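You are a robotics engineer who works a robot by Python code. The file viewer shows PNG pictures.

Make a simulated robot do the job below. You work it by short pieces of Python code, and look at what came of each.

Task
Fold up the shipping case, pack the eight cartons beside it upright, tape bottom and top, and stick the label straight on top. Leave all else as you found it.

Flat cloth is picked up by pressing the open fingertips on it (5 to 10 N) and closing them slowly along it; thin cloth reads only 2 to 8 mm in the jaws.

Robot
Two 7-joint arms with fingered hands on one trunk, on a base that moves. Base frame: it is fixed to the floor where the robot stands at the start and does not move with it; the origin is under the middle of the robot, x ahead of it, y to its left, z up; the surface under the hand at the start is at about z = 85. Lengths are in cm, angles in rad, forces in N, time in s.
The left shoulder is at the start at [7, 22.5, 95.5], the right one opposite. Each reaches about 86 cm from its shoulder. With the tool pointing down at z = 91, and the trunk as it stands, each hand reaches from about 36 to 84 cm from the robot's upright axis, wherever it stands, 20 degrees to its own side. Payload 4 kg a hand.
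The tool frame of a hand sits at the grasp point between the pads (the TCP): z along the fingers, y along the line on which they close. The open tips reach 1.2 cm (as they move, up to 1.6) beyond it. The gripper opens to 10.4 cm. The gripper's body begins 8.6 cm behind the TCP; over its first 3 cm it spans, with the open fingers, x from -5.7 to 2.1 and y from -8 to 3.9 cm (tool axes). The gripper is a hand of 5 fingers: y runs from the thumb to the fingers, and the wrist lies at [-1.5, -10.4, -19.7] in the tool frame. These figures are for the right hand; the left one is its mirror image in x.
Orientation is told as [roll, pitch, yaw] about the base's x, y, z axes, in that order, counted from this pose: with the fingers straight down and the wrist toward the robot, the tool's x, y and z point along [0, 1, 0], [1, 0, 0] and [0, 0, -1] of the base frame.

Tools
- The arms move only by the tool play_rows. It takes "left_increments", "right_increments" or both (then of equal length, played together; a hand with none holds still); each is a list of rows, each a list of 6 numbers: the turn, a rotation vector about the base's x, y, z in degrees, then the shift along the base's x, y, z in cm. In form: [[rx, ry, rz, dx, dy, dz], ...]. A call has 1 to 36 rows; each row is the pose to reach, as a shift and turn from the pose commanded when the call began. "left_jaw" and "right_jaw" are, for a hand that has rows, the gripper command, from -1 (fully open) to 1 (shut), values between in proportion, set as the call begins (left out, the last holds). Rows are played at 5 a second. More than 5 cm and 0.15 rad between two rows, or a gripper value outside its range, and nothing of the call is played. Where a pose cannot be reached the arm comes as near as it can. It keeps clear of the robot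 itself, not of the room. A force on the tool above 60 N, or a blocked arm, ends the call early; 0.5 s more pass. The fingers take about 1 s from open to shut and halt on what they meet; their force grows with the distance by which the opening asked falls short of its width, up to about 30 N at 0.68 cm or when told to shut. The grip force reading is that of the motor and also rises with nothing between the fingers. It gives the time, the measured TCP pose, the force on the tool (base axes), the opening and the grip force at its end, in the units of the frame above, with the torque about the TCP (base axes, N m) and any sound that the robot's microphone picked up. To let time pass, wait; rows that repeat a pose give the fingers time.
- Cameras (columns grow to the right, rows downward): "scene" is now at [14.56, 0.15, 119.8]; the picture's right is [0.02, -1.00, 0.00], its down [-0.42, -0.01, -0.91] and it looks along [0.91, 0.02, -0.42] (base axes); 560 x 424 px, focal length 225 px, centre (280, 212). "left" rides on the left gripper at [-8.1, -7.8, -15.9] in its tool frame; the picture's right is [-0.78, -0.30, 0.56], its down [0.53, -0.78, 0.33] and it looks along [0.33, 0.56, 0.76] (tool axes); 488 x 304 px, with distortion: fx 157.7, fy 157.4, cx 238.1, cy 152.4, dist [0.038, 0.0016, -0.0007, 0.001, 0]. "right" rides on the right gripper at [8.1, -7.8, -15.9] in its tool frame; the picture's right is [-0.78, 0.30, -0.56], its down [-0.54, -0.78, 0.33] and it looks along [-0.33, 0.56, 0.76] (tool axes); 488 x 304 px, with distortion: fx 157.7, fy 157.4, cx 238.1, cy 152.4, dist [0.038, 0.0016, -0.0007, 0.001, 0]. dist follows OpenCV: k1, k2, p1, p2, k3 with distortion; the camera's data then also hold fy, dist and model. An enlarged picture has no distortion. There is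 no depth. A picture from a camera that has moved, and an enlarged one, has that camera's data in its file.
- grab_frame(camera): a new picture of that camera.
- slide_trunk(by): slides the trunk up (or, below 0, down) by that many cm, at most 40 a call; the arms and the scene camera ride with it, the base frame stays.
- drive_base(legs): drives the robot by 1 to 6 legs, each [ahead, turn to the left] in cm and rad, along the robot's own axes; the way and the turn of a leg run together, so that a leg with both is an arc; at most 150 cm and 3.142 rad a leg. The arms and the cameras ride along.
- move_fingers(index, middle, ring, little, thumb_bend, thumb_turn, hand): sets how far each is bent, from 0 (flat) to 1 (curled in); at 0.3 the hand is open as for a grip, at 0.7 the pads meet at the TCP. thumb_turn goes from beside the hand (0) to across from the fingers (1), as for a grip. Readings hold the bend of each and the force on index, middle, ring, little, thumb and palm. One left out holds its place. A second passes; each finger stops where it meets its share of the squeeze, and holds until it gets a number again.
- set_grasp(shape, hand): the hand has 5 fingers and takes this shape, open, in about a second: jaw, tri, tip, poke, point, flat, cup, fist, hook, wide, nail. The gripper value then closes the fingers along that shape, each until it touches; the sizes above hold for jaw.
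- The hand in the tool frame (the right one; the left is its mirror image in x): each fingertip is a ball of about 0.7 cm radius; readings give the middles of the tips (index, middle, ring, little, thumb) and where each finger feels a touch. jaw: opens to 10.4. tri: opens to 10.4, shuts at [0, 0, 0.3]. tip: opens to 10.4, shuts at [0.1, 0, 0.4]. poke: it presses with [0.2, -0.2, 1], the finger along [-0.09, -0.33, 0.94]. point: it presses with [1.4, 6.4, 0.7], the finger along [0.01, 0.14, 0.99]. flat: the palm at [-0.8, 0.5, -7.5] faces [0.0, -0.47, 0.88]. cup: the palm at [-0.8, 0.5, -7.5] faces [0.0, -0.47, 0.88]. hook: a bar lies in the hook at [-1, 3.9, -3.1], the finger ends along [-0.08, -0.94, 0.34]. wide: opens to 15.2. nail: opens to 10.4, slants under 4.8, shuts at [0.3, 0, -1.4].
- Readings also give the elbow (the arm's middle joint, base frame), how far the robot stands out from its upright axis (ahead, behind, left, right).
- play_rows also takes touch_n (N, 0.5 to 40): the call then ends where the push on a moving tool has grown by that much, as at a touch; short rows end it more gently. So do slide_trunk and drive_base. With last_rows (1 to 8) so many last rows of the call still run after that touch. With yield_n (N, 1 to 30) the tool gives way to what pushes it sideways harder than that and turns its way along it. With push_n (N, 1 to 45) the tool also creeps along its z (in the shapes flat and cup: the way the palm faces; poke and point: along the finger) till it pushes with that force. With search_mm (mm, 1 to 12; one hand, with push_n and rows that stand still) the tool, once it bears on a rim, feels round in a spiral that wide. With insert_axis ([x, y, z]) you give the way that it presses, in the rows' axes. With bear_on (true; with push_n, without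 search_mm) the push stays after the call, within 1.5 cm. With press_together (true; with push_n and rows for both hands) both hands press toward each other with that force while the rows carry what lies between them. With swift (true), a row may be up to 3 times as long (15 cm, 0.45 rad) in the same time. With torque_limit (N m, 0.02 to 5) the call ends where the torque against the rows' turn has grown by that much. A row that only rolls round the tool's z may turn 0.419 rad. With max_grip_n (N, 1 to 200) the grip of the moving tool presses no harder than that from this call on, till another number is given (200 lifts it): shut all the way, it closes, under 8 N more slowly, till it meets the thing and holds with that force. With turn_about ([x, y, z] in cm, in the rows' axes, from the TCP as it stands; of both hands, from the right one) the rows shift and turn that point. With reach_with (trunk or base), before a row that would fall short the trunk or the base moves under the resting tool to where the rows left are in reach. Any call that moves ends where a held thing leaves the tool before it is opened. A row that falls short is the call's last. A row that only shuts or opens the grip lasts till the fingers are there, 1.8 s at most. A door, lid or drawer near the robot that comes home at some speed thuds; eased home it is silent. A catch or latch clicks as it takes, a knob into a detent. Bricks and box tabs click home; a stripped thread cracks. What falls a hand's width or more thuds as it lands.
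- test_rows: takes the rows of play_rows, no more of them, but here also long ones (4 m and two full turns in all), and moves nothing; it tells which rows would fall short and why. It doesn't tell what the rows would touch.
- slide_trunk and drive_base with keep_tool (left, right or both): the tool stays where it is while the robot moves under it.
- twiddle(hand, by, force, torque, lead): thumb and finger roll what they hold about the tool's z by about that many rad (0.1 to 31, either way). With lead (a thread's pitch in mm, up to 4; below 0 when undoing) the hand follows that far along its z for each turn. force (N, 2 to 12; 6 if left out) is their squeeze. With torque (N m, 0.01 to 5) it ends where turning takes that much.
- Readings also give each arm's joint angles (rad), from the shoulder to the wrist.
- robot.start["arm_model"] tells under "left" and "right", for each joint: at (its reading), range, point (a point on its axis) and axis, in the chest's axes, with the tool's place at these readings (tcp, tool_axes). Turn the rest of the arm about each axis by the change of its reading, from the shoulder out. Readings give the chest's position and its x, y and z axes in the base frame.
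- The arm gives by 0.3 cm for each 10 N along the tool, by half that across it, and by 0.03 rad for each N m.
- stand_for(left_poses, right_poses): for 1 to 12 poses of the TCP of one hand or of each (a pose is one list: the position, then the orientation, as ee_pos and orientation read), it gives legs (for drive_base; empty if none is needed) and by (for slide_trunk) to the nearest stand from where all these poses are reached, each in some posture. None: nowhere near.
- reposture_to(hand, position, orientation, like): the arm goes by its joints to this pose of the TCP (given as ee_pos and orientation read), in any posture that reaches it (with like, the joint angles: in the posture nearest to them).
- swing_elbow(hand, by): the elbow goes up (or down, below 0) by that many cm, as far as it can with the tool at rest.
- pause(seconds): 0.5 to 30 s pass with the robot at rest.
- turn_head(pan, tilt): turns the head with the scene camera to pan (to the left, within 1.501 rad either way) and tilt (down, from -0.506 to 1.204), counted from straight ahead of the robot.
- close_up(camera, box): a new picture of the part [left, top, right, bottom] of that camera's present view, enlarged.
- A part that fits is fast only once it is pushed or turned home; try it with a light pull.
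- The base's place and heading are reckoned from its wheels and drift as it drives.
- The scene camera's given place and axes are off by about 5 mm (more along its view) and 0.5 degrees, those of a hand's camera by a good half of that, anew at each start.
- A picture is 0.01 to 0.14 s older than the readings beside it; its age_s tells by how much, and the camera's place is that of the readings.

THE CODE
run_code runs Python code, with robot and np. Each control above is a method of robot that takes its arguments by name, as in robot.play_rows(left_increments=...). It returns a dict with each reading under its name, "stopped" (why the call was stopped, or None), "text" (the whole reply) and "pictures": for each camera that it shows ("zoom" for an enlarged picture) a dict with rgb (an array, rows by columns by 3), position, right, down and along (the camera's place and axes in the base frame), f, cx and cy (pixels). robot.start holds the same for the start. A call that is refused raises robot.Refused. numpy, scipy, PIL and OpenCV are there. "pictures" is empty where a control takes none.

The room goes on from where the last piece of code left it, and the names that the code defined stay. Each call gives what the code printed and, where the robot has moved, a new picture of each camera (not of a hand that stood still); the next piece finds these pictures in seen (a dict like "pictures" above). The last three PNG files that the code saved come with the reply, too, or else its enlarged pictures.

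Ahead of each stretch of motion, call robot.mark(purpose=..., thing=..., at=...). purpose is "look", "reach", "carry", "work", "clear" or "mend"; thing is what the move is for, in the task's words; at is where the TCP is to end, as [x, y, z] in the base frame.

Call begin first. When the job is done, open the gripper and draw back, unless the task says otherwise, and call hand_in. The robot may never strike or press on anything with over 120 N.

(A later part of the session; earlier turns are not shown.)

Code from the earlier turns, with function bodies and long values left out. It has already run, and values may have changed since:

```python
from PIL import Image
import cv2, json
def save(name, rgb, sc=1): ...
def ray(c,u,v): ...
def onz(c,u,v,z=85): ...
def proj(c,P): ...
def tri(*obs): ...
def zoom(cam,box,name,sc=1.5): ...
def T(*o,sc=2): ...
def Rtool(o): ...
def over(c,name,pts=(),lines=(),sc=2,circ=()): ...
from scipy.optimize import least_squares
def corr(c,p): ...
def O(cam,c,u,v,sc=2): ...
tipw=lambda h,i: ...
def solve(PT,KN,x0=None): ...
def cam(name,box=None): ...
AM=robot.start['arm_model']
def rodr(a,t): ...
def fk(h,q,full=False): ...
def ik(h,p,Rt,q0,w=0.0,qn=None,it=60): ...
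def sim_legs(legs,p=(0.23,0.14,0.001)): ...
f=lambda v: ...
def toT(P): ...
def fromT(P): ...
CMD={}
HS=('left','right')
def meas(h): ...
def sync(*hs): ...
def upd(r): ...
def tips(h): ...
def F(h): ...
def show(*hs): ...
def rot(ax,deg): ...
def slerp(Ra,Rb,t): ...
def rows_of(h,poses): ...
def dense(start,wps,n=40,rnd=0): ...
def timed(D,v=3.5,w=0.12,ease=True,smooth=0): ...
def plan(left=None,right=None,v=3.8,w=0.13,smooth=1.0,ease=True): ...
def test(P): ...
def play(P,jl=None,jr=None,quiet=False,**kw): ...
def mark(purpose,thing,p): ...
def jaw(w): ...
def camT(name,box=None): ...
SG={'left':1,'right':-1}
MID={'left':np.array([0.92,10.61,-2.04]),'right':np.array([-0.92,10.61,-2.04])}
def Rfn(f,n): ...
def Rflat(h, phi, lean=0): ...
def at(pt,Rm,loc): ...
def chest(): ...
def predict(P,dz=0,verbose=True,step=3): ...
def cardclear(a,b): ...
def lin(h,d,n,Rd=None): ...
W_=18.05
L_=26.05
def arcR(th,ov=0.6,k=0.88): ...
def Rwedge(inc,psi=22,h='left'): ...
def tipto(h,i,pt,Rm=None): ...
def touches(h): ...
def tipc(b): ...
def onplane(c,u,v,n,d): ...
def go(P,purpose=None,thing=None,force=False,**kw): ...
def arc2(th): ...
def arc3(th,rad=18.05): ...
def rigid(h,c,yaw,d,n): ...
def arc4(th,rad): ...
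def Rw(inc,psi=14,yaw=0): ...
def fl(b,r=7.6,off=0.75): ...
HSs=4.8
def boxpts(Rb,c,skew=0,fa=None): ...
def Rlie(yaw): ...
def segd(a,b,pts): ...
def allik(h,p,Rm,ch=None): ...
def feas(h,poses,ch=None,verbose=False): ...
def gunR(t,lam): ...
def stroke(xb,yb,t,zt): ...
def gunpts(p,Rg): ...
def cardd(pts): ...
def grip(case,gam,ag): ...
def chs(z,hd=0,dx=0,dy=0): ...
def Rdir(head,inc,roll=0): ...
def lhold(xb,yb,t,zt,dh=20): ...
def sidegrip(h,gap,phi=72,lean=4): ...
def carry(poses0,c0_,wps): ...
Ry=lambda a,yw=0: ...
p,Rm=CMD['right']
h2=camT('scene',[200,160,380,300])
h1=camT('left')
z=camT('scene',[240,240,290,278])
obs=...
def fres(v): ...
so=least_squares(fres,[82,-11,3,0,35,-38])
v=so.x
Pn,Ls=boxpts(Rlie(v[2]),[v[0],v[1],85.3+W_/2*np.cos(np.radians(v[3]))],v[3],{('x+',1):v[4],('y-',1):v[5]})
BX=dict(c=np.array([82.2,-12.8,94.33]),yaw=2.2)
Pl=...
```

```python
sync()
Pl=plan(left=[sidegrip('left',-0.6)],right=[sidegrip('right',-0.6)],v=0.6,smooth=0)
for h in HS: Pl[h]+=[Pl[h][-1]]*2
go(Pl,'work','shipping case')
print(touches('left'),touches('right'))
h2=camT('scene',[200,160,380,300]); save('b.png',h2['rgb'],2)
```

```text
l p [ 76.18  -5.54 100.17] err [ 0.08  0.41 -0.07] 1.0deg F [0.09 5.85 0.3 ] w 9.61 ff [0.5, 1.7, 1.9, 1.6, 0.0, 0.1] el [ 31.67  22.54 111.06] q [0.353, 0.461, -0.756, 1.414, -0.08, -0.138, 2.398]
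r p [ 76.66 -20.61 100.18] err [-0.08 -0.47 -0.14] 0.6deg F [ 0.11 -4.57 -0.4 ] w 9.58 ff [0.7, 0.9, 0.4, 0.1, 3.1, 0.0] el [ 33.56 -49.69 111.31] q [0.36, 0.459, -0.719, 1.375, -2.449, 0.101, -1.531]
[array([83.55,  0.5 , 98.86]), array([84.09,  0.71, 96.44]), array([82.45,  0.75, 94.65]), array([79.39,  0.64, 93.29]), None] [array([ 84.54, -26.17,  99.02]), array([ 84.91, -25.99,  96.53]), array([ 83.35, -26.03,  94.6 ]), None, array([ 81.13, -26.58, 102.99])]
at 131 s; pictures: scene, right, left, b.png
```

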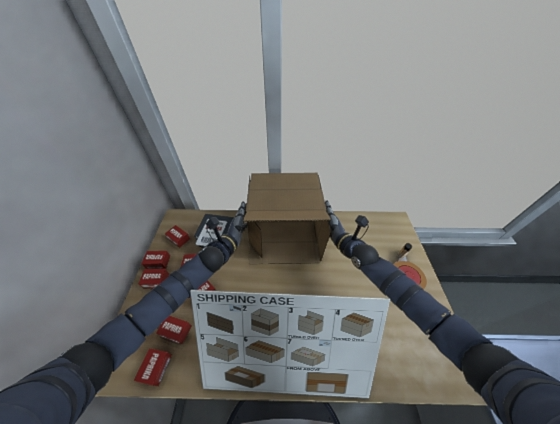

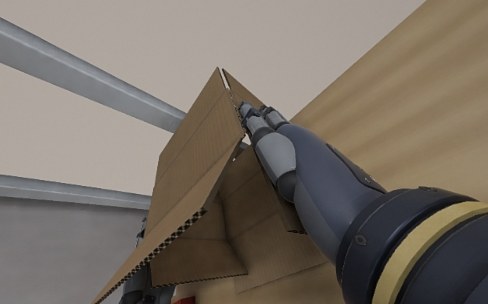

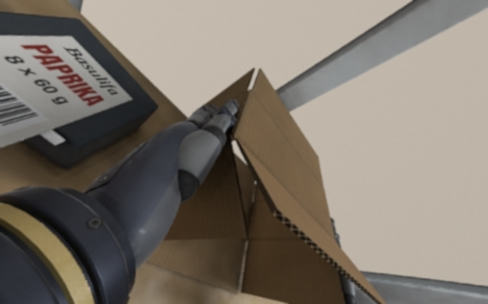

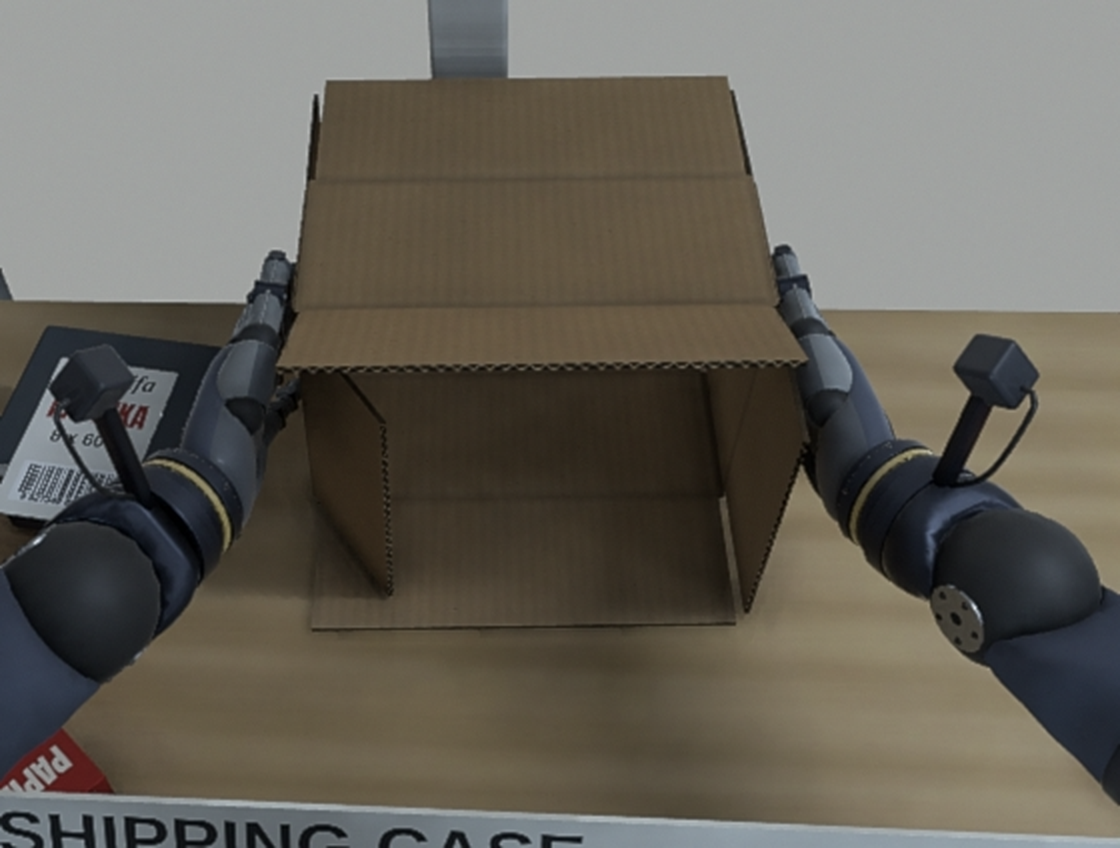

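```python
G0={h:(CMD[h][0]+[0,-SG[h]*0.2,0],CMD[h][1]) for h in HS}
Ry=lambda a,yw=0: rot('z',yw)@rot('y',a)@rot('z',-BX['yaw'])
def smoothpath(keys,n=60):
    from scipy.interpolate import PchipInterpolator
    K=np.array(keys,float); u=np.linspace(0,1,len(K)); return PchipInterpolator(u,K,axis=0)(np.linspace(0,1,n))
K=smoothpath([[82.2,-12.8,94.33,0,2.2],[81.8,-13.3,96.8,3,2.2],[79,-15.5,100.6,18,2],[75,-18.5,103.3,42,1],[72,-20.5,103.2,68,0],[70.5,-21,101.3,86,0],[70.3,-21,100.0,90,0]])
D=carry(G0,BX['c'],[(k[:3],Ry(k[3],k[4])) for k in K])
Pl=timed(D,v=2.2,w=0.085)
for h in HS: Pl[h]=[G0[h]]+Pl[h]
print(len(Pl['left'])); _=predict(Pl,step=5)
go(Pl,'carry','shipping case')
print(touches('left'),touches('right'))
h2=camT('scene',[200,160,380,300]); save('b.png',h2['rgb'],2)
```

```text
22
l 4 e0.0 el [ 36.97  26.86 116.85] wr [ 58.99   5.07 114.56] card 2.3 [ 0.62  0.62 -1.02  1.67  0.29 -0.52  2.47]
l 9 e0.0 el [ 43.02  26.27 122.45] wr [ 62.79   2.42 124.79] card 9.5 [ 0.92  0.6  -1.12  1.7   0.88 -0.92  2.41]
l 14 e0.0 el [ 47.33  21.71 124.9 ] wr [ 69.86   0.56 128.16] card 12.2 [ 1.06  0.44 -1.1   1.41  1.3  -1.21  2.31]
l 19 e0.0 el [ 50.52  14.22 126.6 ] wr [ 77.95  -0.34 125.75] card 10.2 [ 1.15  0.2  -1.09  0.86  1.55 -1.48  2.14]
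l 21 e0.0 el [ 51.3   10.1  127.42] wr [ 80.21  -0.38 123.03] card 10.0 [ 1.19  0.08 -1.1   0.56  1.59 -1.54  2.01]
r 4 e0.0 el [ 33.67 -51.51 112.51] wr [ 60.61 -36.19 114.62] card 3.2 [ 0.37  0.52 -0.57  1.65 -2.42  0.59 -1.38]
r 9 e0.0 el [ 37.87 -53.85 116.59] wr [ 63.82 -38.85 124.8 ] card 9.9 [ 0.57  0.61 -0.54  1.71 -2.17  1.12 -1.2 ]
r 14 e0.0 el [ 42.58 -52.44 119.75] wr [ 70.12 -40.72 128.12] card 12.7 [ 0.77  0.56 -0.57  1.46 -1.95  1.48 -1.13]
r 19 e0.0 el [ 47.71 -47.77 123.04] wr [ 78.05 -41.63 125.65] card 10.8 [ 0.97  0.41 -0.65  0.96 -1.84  1.74 -1.19]
r 21 e0.0 el [ 49.47 -45.12 124.43] wr [ 80.31 -41.66 122.92] card 10.2 [ 1.04  0.33 -0.68  0.7  -1.85  1.76 -1.28]
l p [ 76.15 -13.49 105.66] err [-0.07  0.63 -0.18] 1.4deg F [-1.26  8.29 -1.4 ] w 9.61 ff [1.2, 4.3, 3.0, 0.1, 0.0, 0.1] el [ 51.64  10.39 127.45] q [1.192, 0.089, -1.119, 0.572, 1.592, -1.553, 2.026]
r p [ 76.35 -28.54 105.44] err [ 0.06 -0.61 -0.29] 1.2deg F [ 1.74 -9.78  0.5 ] w 9.58 ff [3.2, 2.6, 0.9, 0.0, 1.6, 0.1] el [ 49.35 -45.77 124.6 ] q [1.052, 0.349, -0.735, 0.712, -1.819, 1.751, -1.271]
[array([74.89, -7.8 , 98.1 ]), array([72.52, -7.64, 97.64]), array([70.47, -7.73, 99.28]), None, None] [array([ 75.19, -34.39,  97.76]), array([ 72.68, -34.36,  97.4 ]), array([ 70.85, -34.37,  99.02]), None, array([ 79.19, -34.56, 101.62])]
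at 136 s; pictures: scene, right, left, b.png
```

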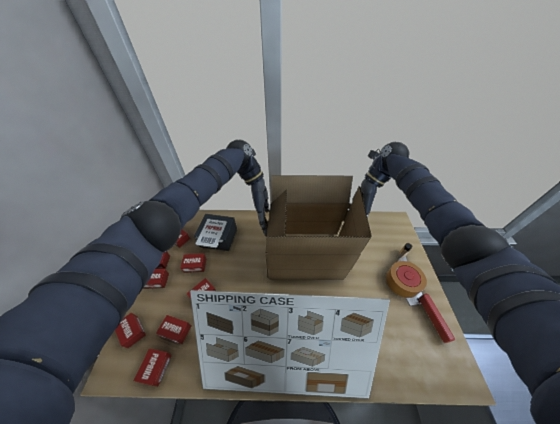

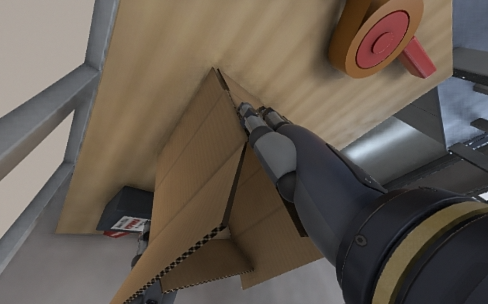

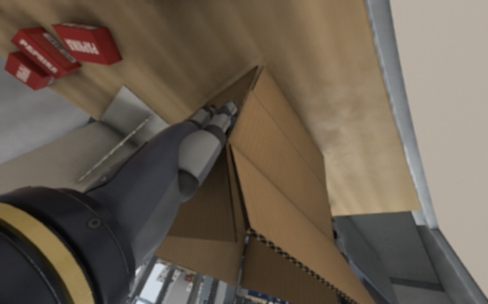

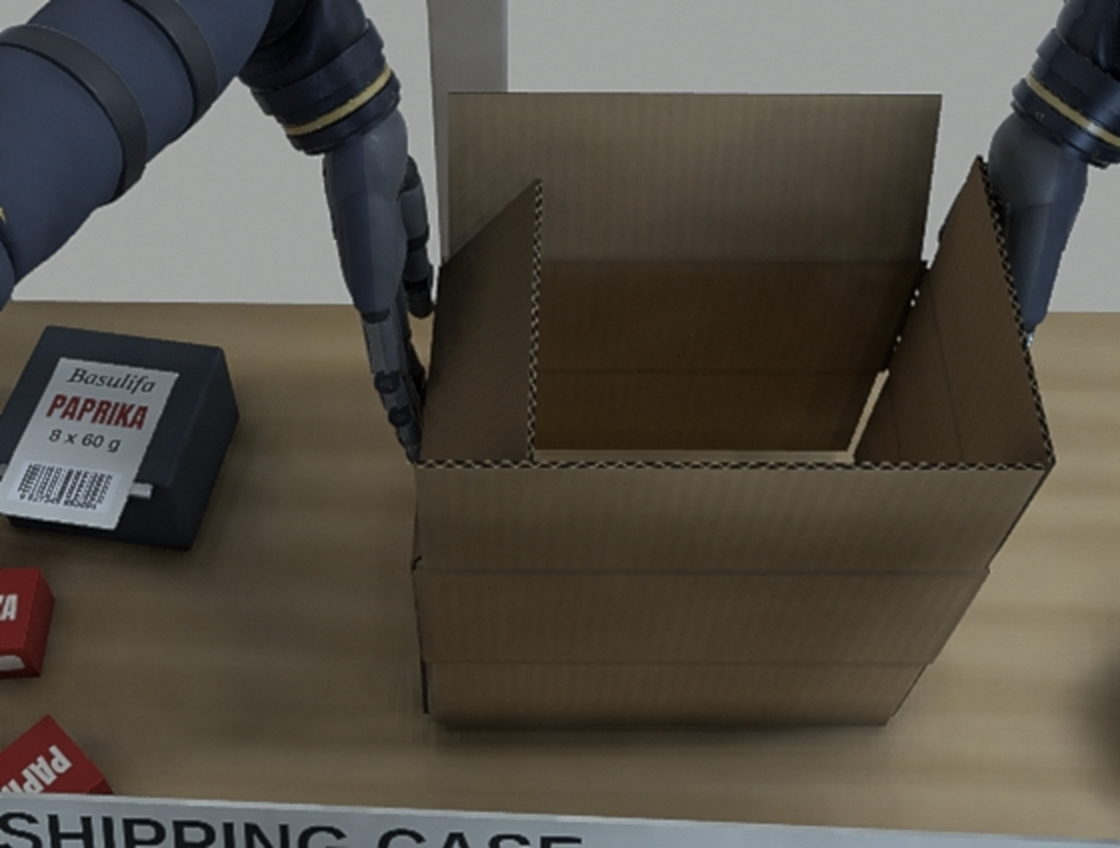

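```python
def Rstand(yaw): # box z(+1 end) up, box x = left
    x_=np.array([0,1.,0]);z_=np.array([0,0,1.]); return rot('z',yaw)@np.array([x_,np.cross(z_,x_),z_]).T
def fitbox(obs,v0,Rf,fl,fix={},show_on=None,name='a.png'):
    """v: x,y,z,yaw,skew,rx,ry, then flaps"""
    free=[i for i in range(len(v0)) if i not in fix]
    def mk(x):
        v=np.array(v0,float); v[free]=x
        for i,val in fix.items(): v[i]=val
        return v,boxpts(rot('x',v[5])@rot('y',v[6])@Rf(v[3]),v[:3],v[4],dict(zip(fl,v[7:])))
    so=least_squares(lambda x:np.concatenate([proj(c,mk(x)[1][0][k])-[u/2,w/2] for k,c,u,w in obs]),np.array(v0,float)[free])
    v,(Pn,Ls)=mk(so.x); print('fit',v,'res',np.abs(so.fun).max().round(1))
    if show_on is not None: over(show_on,name,lines=Ls)
    return v,Pn
obs=[(('y+',1,1,'t'),h2,416,466),(('y+',1,-1,'t'),h2,1046,470),(('y+',1,1,'w'),h2,413,568),(('y+',1,-1,'w'),h2,989,571),(('y+',-1,-1,'w'),h2,933,662),(('y+',-1,-1,'t'),h2,886,724),(('y+',-1,1,'t'),h2,431,723),
(('y-',1,1,'ti'),h2,448,93),(('y-',1,-1,'ti'),h2,941,95),(('x+',1,-1,'t'),h2,537,180),(('x-',1,-1,'t'),h2,983,157),(('x-',1,1,'t'),h2,1055,460)]
v,Pn=fitbox(obs,[70,-21,100,0,0,0,0,35,-30,0],Rstand,[('x+',1),('y-',1),('y+',1)],show_on=h2)
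print([Pn[(s_,-1,k,'t')][2].round(2) for s_ in ('y+','y-') for k in (1,-1)])
Pl={h:lin(h,[0,0,-1.3],6) for h in HS}
mark('carry','shipping case',Pl['left'][-1][0]); play(Pl,touch_n=3)
```

```text
fit [ 70.13 -20.99  99.99   1.69   2.43   0.87  -3.8   35.05 -33.15   0.14] res 2.9
[np.float64(85.42), np.float64(85.08), np.float64(86.65), np.float64(86.32)]
STOP stopped in row 6 (right hand): the force on the tool changed by as much as was asked; the commanded pose now lies on the row's line, as far along as the tool got
l p [ 76.13 -13.26 104.71] err [0. 0. 0.] 0.0deg F [-0.33  3.79 -0.8 ] w 9.61 ff [0.0, 2.1, 1.7, 0.0, 0.1, 0.0] el [ 51.21   9.74 127.67] q [1.192, 0.07, -1.126, 0.527, 1.576, -1.552, 1.998]
r p [ 76.34 -28.83 104.57] err [0. 0. 0.] 0.0deg F [ 0.5  -3.31 -1.  ] w 9.58 ff [1.8, 1.5, 0.0, 0.0, 0.2, 0.0] el [ 49.46 -45.4  124.33] q [1.056, 0.34, -0.752, 0.681, -1.829, 1.742, -1.29]
at 138 s; pictures: scene, right, left, a.png
```

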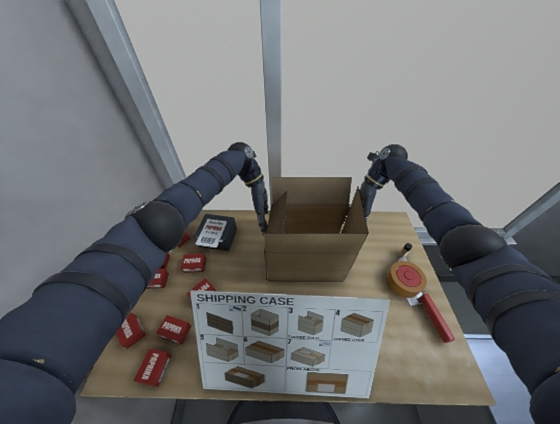

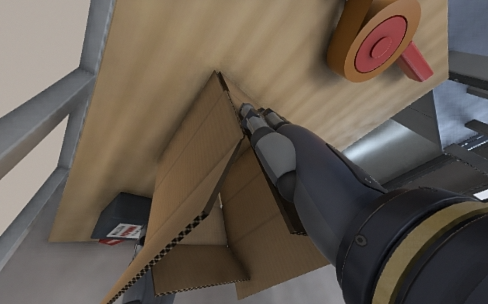

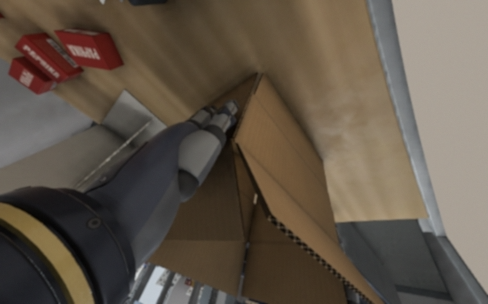

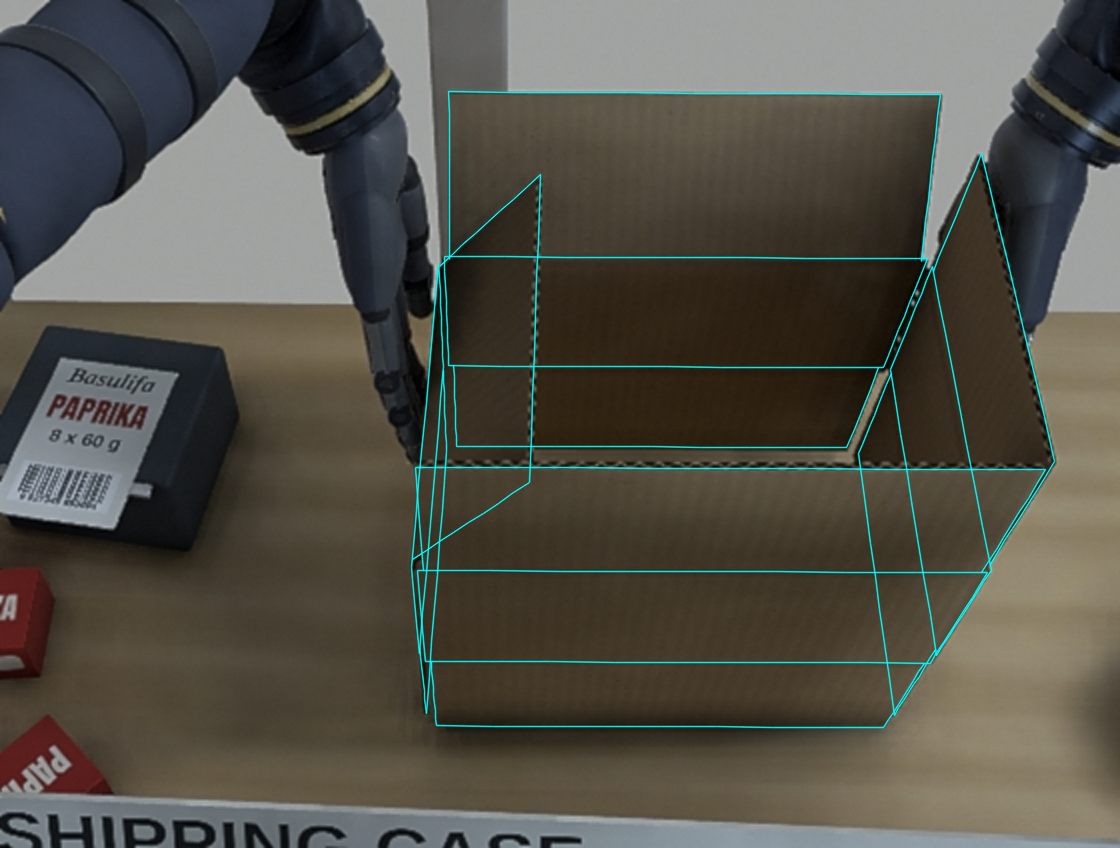

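```python
import inspect
cs=camT('scene'); cz=camT('scene',[200,160,380,300]); cl=camT('left'); cr=camT('right')
over(cs,'a.png'); over(cz,'b.png'); 
im=np.vstack([cv2.resize(np.asarray(c['rgb']).astype('uint8'),None,fx=2,fy=2,interpolation=cv2.INTER_CUBIC) for c in (cl,cr)]); Image.fromarray(im).save('c.png')
show(); print(cz['rgb'].shape)
```

```text
STOP stopped in row 6 (right hand): the force on the tool changed by as much as was asked; the commanded pose now lies on the row's line, as far along as the tool got
l p [ 76.13 -13.26 104.71] err [0. 0. 0.] 0.0deg F [-0.33  3.79 -0.8 ] w 9.61 ff [0.0, 2.1, 1.7, 0.0, 0.1, 0.0] el [ 51.21   9.74 127.67] q [1.192, 0.07, -1.126, 0.527, 1.576, -1.552, 1.998]
r p [ 76.34 -28.83 104.57] err [0. 0. 0.] 0.0deg F [ 0.5  -3.31 -1.  ] w 9.58 ff [1.8, 1.5, 0.0, 0.0, 0.2, 0.0] el [ 49.46 -45.4  124.33] q [1.056, 0.34, -0.752, 0.681, -1.829, 1.742, -1.29]
(424, 560, 3)
at 138 s; pictures: a.png, b.png, c.png
```

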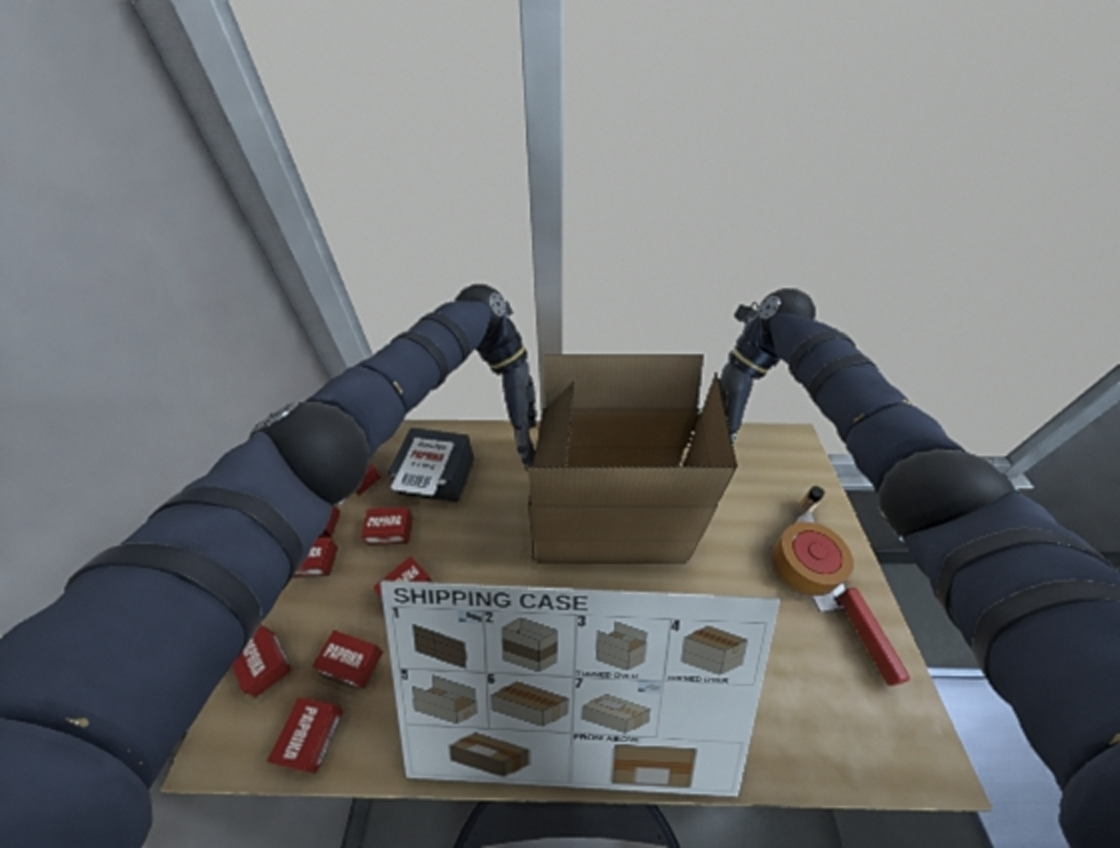

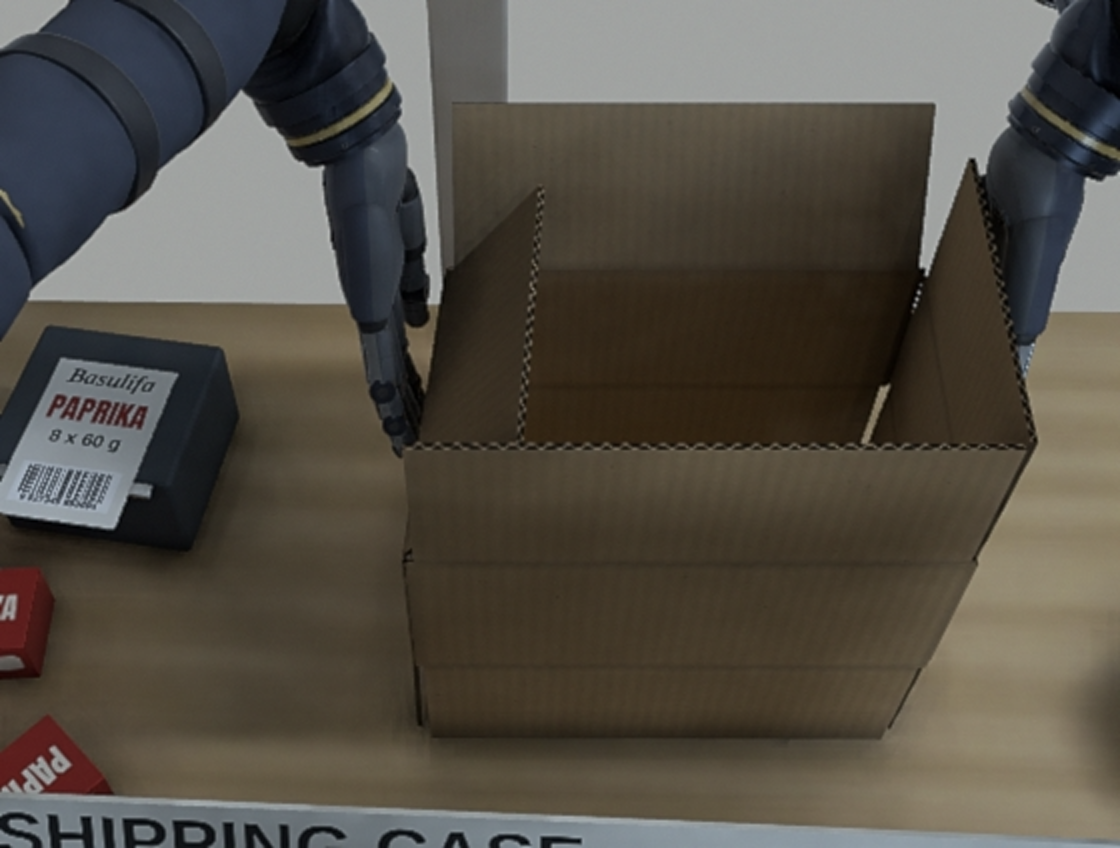

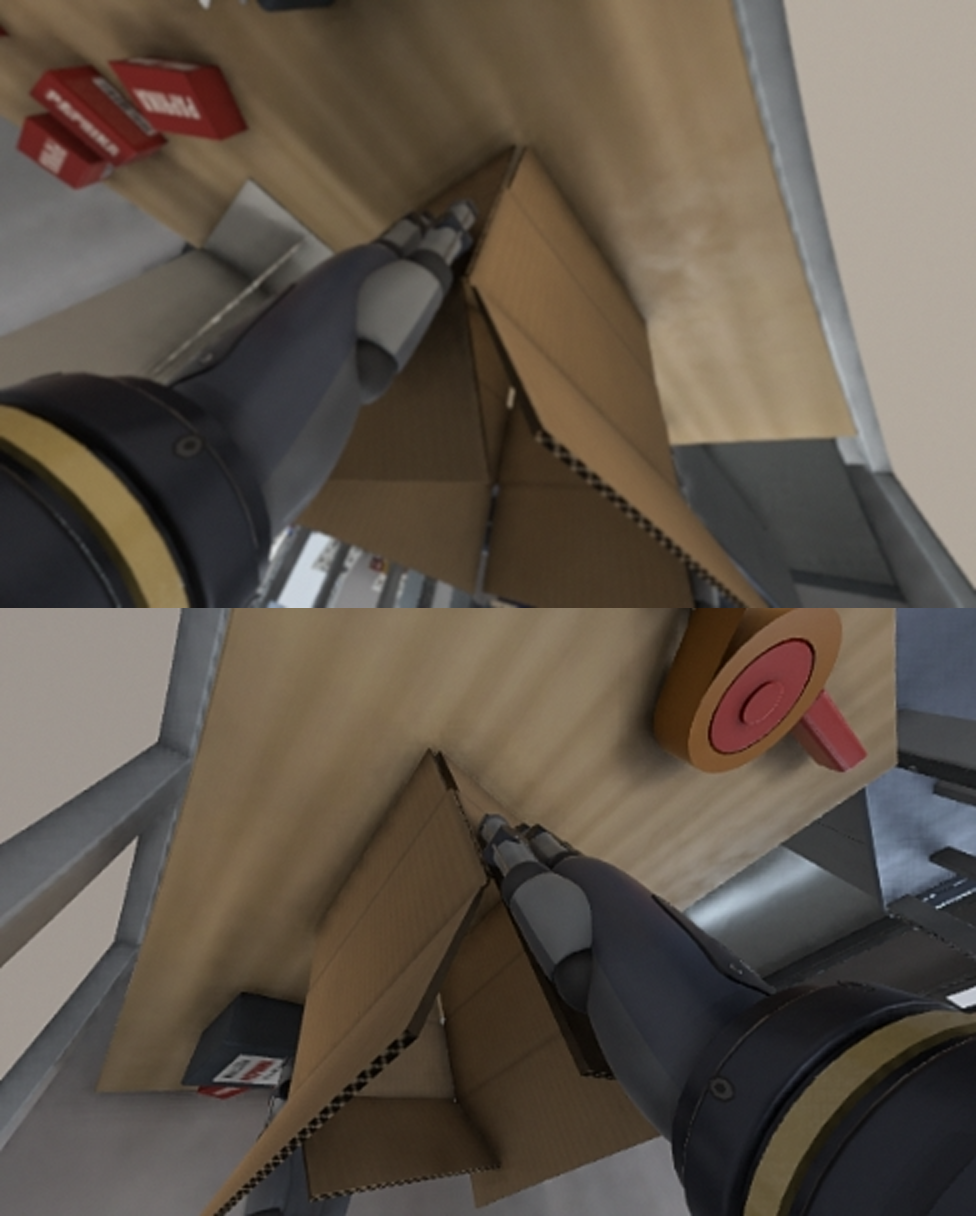

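```python
print(tips('left'),tips('right'))
print([np.round(x,2) for x in AM['left']['range']], [np.round(x,2) for x in AM['right']['range']])
BX={'c':np.array([70.3,-21.0,99.15]),'yaw':1.7}
def shortpt(h,beta,r=6.5,dx=1.5,gap=0):
    b=np.radians(beta); s_=SG[h]
    v=np.array([dx,s_*(L_/2-r*np.sin(b)+(1.0+gap)*np.cos(b)),HSs+r*np.cos(b)+(1.0+gap)*np.sin(b)])
    return BX['c']+rot('z',BX['yaw'])@v
def shortpose(h,beta,phi,lean,**k): return at(shortpt(h,beta,**k),rot('z',BX['yaw'])@Rflat(h,phi,lean),MID[h])
W={}
for h,b0 in (('left',35),('right',0)):
    p,Rm=CMD[h]; e=shortpose(h,b0,10,22,gap=1.5)
    W[h]=[(p+[0,SG[h]*1.6,0.3],Rm),at(BX['c']+[2.5,SG[h]*(L_/2+3),8.5],slerp(Rm,e[1],.6),MID[h]),e]
P=plan(**W,v=3.0); print(len(P['left']),test(P)); _=predict(P)
for h in HS:
    for b,ln in ((60,22),(90,18),(135,8)):
        print(h,b,feas(h,[shortpose(h,b,10,ln)],verbose=True)[:2])
```

```text
[[ 74.87  -6.92  97.29]
 [ 72.33  -7.1   97.  ]
 [ 70.62  -7.03  98.46]
 [ 69.28  -6.73 101.64]
 [ 79.1   -6.51 100.57]] [[ 75.13 -35.07  97.09]
 [ 72.68 -35.    96.73]
 [ 70.82 -35.29  98.27]
 [ 69.55 -35.47 101.48]
 [ 79.11 -35.61 100.39]]
[array([-1.15,  2.97]), array([-0.4 ,  2.57]), array([-2.57,  2.57]), array([0.03, 2.51]), array([-2.86,  2.86]), array([-2.01,  2.01]), array([-3.,  3.])] [array([-1.15,  2.97]), array([-0.4 ,  2.57]), array([-2.57,  2.57]), array([0.03, 2.51]), array([-2.86,  2.86]), array([-2.01,  2.01]), array([-3.,  3.])]
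8 every row is in reach
l 2 e0.0 el [ 49.43  18.42 126.41] wr [ 76.91   3.95 127.37] card 12.0 [ 1.13  0.33 -1.06  1.02  1.6  -1.49  2.15]
l 5 e0.0 el [ 46.43  24.35 125.8 ] wr [ 70.9    6.46 132.62] card 15.4 [ 1.07  0.52 -0.95  1.43  1.61 -1.33  2.26]
l 7 e0.0 el [ 44.65  25.94 124.45] wr [ 66.48   5.59 133.07] card 14.7 [ 0.99  0.58 -0.92  1.64  1.54 -1.17  2.31]
r 2 e0.0 el [ 46.64 -50.85 123.71] wr [ 77.14 -46.05 127.22] card 13.5 [ 0.97  0.51 -0.64  1.01 -1.73  1.76 -1.23]
r 5 e0.0 el [ 42.78 -55.34 122.78] wr [ 71.81 -49.92 132.43] card 16.7 [ 0.85  0.66 -0.47  1.33 -1.6   1.69 -1.21]
r 7 e0.0 el [ 39.84 -57.22 121.5 ] wr [ 68.31 -51.97 132.77] card 18.2 [ 0.73  0.72 -0.35  1.48 -1.52  1.6  -1.26]
  br 0 sw -45 [ 0.84  0.4  -0.74  1.6   1.33 -1.28  2.3 ] [ 44.27  20.75 119.46]
left 60 (8.0, 47.4)
  br 0 sw -35 [ 0.93  0.42 -0.97  1.56  1.34 -1.15  2.37] [ 45.65  21.15 121.55]
left 90 (8.0, 48.3)
  br 0 sw -25 [ 1.03  0.4  -1.2   1.51  1.26 -1.1   2.48] [ 47.23  20.47 123.55]
left 135 (8.0, 49.5)
  br 0 sw -55 [ 0.67  0.53 -0.31  1.56  1.42 -1.6   1.98] [ 40.86 -51.88 117.46]
right 60 (8.0, 48.3)
  br 0 sw -55 [ 0.64  0.48 -0.36  1.57  1.31 -1.57  1.99] [ 40.64 -50.59 116.39]
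right 90 (8.0, 48.1)
  br 0 sw -50 [ 0.64  0.49 -0.49  1.57  1.16 -1.51  2.03] [ 40.41 -50.66 116.24]
right 135 (8.0, 48.1)
at 138 s; pictures: scene
```

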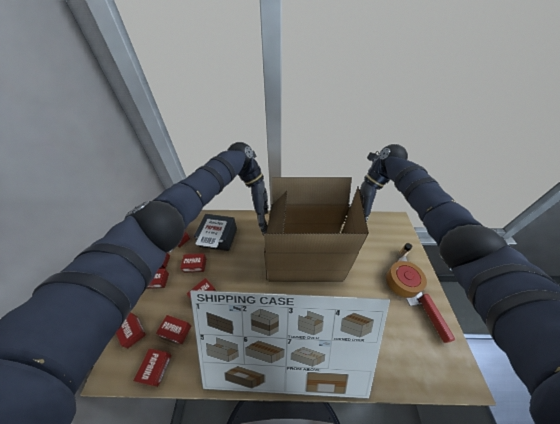

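```python
W={}
for h,b0 in (('left',35),('right',0)):
    p,Rm=CMD[h]; e=shortpose(h,b0,10,22,gap=1.5,dx=1.0)
    W[h]=[(p+[0,SG[h]*1.6,0.3],Rm),at(BX['c']+[2.0,SG[h]*(L_/2+3),8.5],slerp(Rm,e[1],.6),MID[h]),e]
P=plan(**W,v=2.6)
r=go(P,'reach','short flaps of the shipping case')
cz=camT('scene',[200,160,380,300]); over(cz,'b.png'); cl=camT('left'); cr=camT('right')
def two(name='c.png'):
    im=np.vstack([cv2.resize(np.asarray(c['rgb']).astype('uint8'),None,fx=2,fy=2,interpolation=cv2.INTER_CUBIC) for c in (cl,cr)]); Image.fromarray(im).save(name)
two()
```

```text
l p [ 70.18 -13.15 121.26] err [ 0.01 -0.33  0.22] 0.9deg F [-0.33  1.16 -0.6 ] w 0.01 ff [0.0, 0.1, 0.0, 0.1, 0.1, 0.0] el [ 44.38  26.04 123.99] q [0.977, 0.583, -0.901, 1.669, 1.536, -1.166, 2.33]
r p [ 70.86 -33.2  120.73] err [-0.04  0.18  0.  ] 0.6deg F [ 0.24 -0.44  0.  ] w 0.01 ff [0.1, 0.0, 0.0, 0.0, 0.1, 0.0] el [ 39.44 -57.46 121.16] q [0.709, 0.733, -0.342, 1.513, -1.51, 1.588, -1.244]
at 140 s; pictures: scene, right, left, b.png, c.png
```

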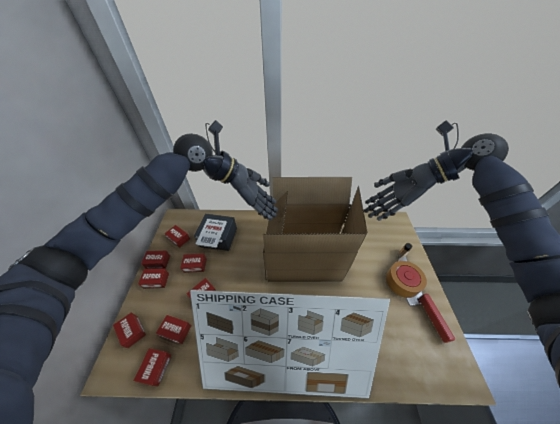

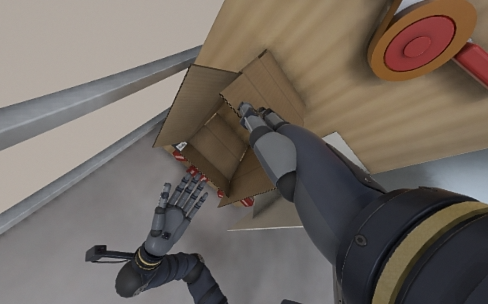

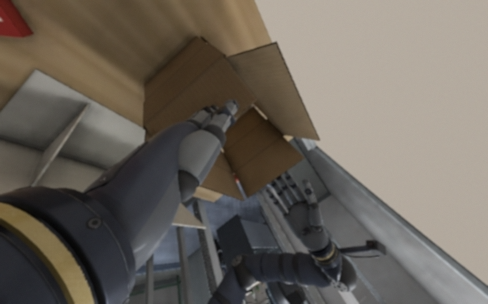

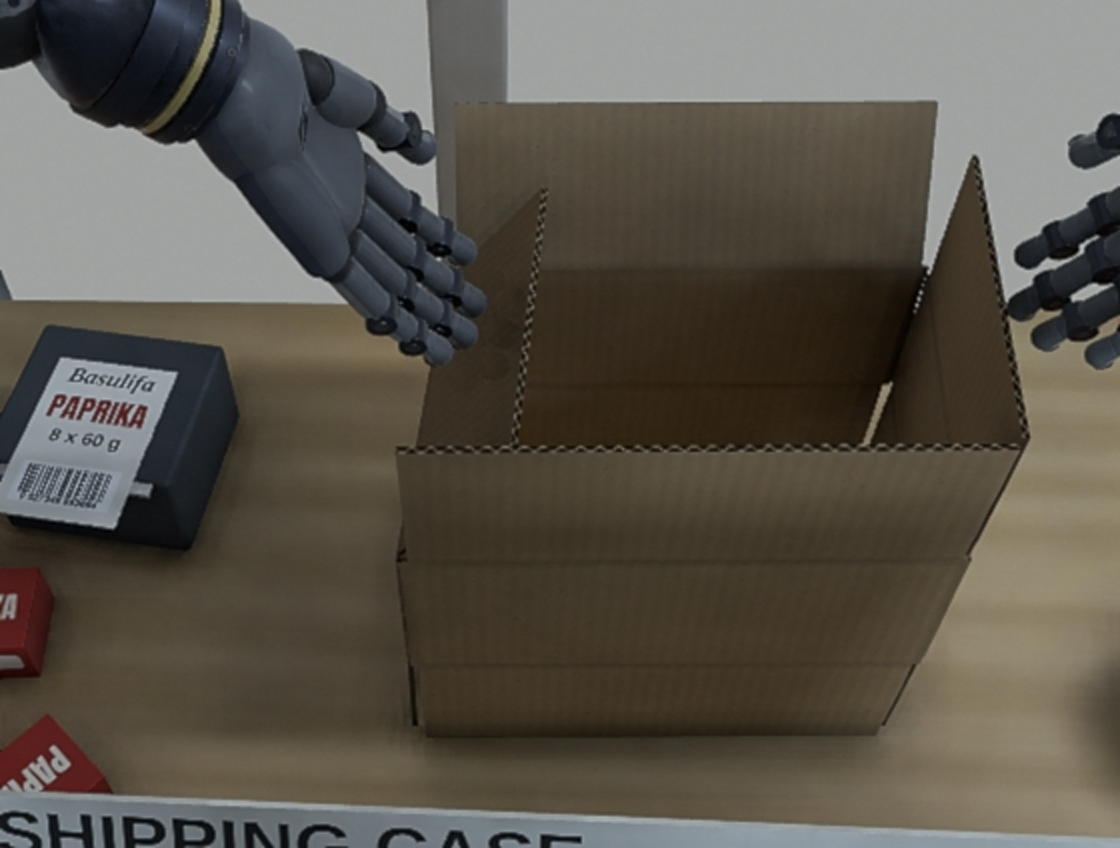

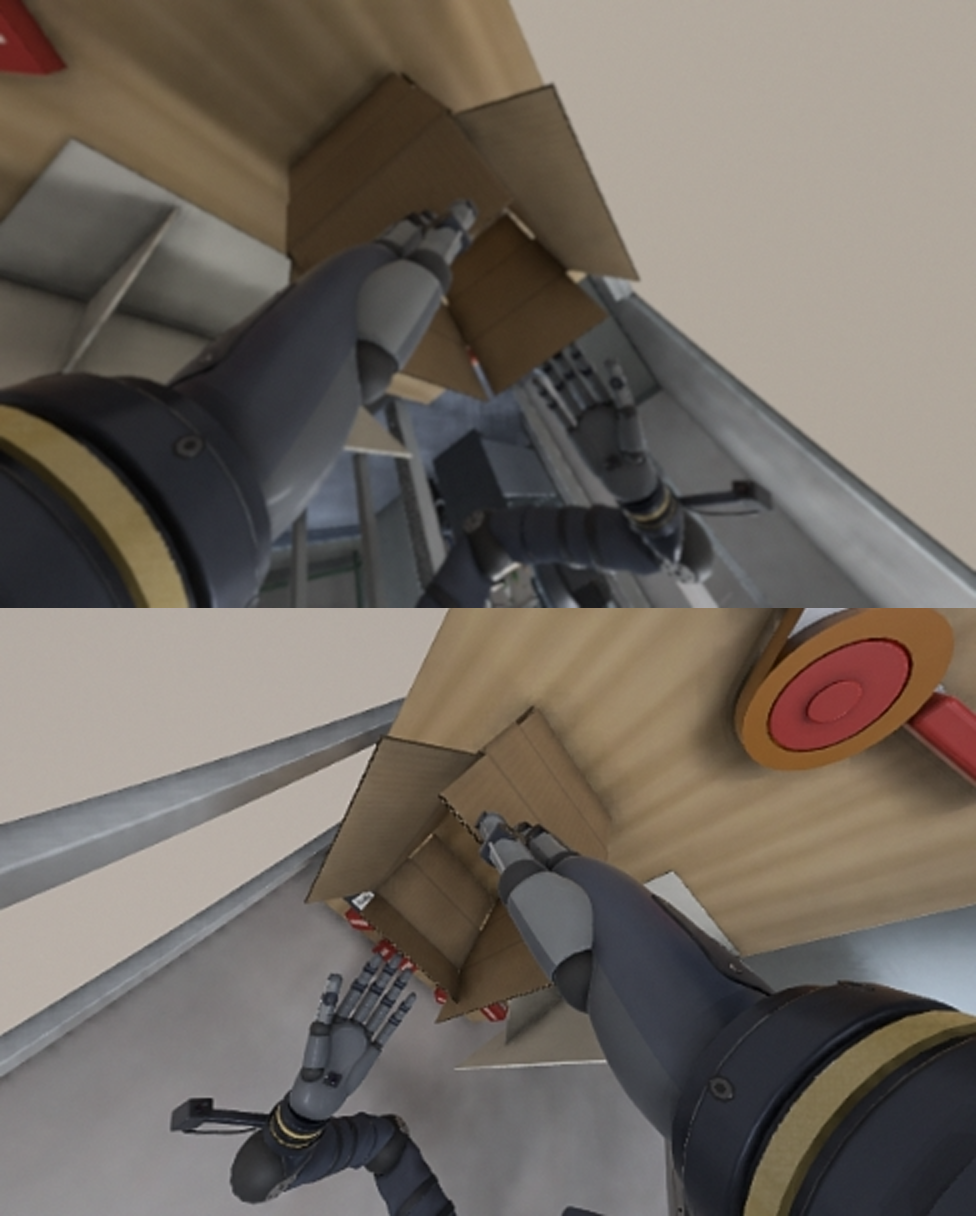

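```python
obs=[(('y+',1,1,'t'),cz,397,449),(('y+',1,-1,'t'),cz,1022,447),(('y+',1,1,'w'),cz,398,561),(('y+',1,-1,'w'),cz,970,559),(('y+',-1,1,'t'),cz,427,736),(('y+',-1,-1,'t'),cz,878,734),
(('y-',1,1,'ti'),cz,456,102),(('y-',1,-1,'ti'),cz,937,101),(('x+',1,-1,'t'),cz,542,189),(('x-',1,-1,'t'),cz,978,156),(('x-',1,1,'t'),cz,1029,439),
(('y-',1,-1,'t'),cr,382,130),(('y-',1,1,'t'),cr,305,296),(('x-',1,-1,'t'),cr,441,187),(('x-',-1,-1,'t'),cr,535,98),(('y-',1,1,'t'),cl,553,84),(('y-',1,-1,'t'),cl,638,279),(('x+',-1,-1,'t'),cl,393,72)]
v,Pn=fitbox(obs,[70.3,-21,99.15,1.7,2.4,0,0,0,-33,35,0],Rstand,[('y+',1),('y-',1),('x+',1),('x-',1)],show_on=cz)
print(tips('left'),tips('right'))
```

```text
fit [ 70.4  -20.85  99.32   1.93   6.13   0.23  -0.51  -0.27 -30.98  35.36  -0.4 ] res 2.7
[[ 72.8   -9.69 112.35]
 [ 70.83 -10.14 110.89]
 [ 68.48  -9.91 111.23]
 [ 65.85  -9.05 113.29]
 [ 75.    -7.79 116.83]] [[ 73.74 -36.55 111.83]
 [ 71.66 -36.11 110.27]
 [ 69.38 -36.56 110.81]
 [ 66.82 -37.75 112.81]
 [ 75.81 -38.31 116.32]]
at 140 s; pictures: a.png
```

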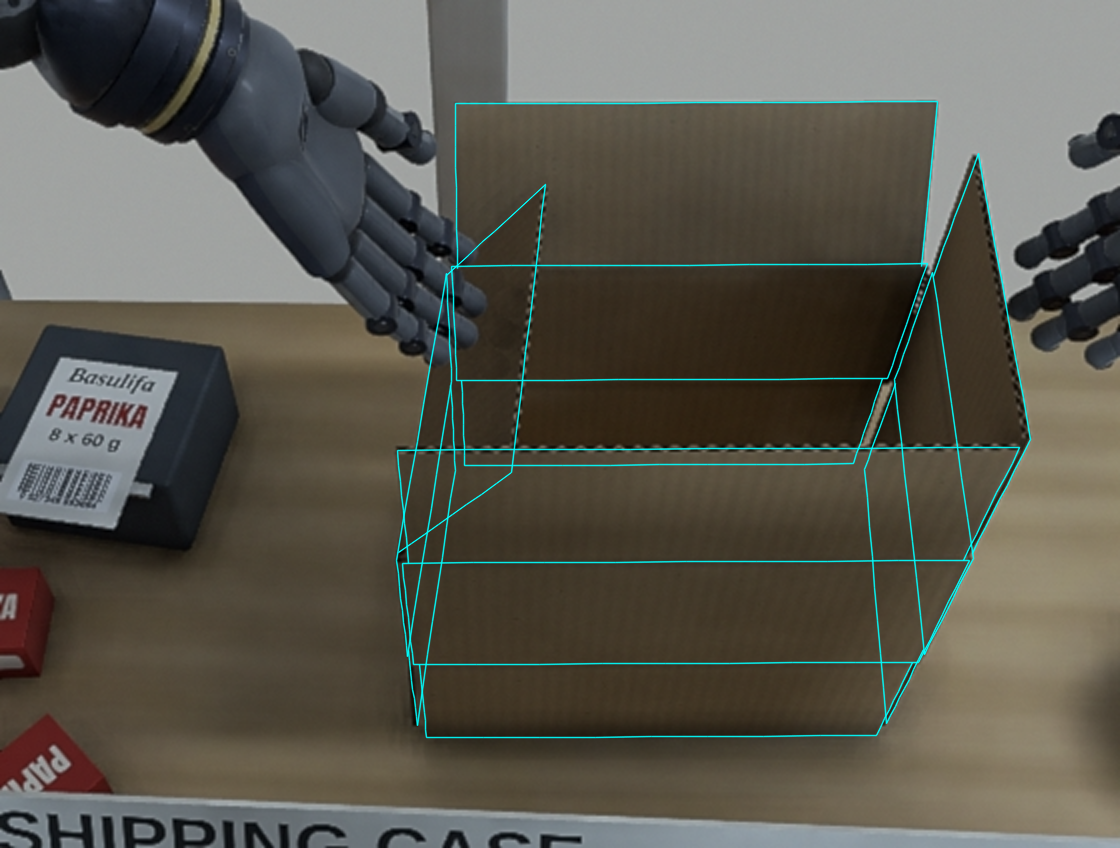

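```python
BX={'c':np.array([70.4,-20.85,99.2]),'yaw':3.0}
keys=[(35,0,22),(48,18,22),(64,38,21),(82,58,19),(100,78,16),(112,95,14)]
Kp=smoothpath(keys,40)
D={'left':dense(CMD['left'],[shortpose('left',35,10,22,dx=1)],n=8)+[shortpose('left',k[0],10,k[2],dx=1) for k in Kp[1:]],
   'right':dense(CMD['right'],[shortpose('right',0,10,22,dx=1)],n=8)+[shortpose('right',k[1],10,k[2],dx=1) for k in Kp[1:]]}
P=timed(D,v=1.2,w=0.1); print(len(P['left']))
r=go(P,'work','short flaps of the shipping case')
cz=camT('scene',[200,160,380,300]); over(cz,'b.png'); print(tips('left')[1],tips('right')[1])
```

```text
13
l p [ 70.29 -19.13 112.5 ] err [-0.2  -0.35  0.2 ] 1.1deg F [ 0.51 -2.61  1.3 ] w 0.01 ff [0.1, 2.8, 0.1, 0.1, 0.1, 0.1] el [ 45.5   21.02 121.7 ] q [0.942, 0.421, -1.056, 1.581, 1.264, -1.101, 2.459]
r p [ 70.91 -22.69 114.43] err [0.09 0.08 0.25] 0.8deg F [ 0.63 -0.5   4.2 ] w 0.01 ff [0.0, 4.1, 0.0, 0.1, 0.1, 0.1] el [ 41.42 -52.91 118.71] q [0.716, 0.569, -0.545, 1.593, -1.78, 1.466, -1.1]
[ 70.71 -15.08 102.72] [ 71.91 -26.8  104.73]
at 143 s; pictures: scene, right, left, b.png
```

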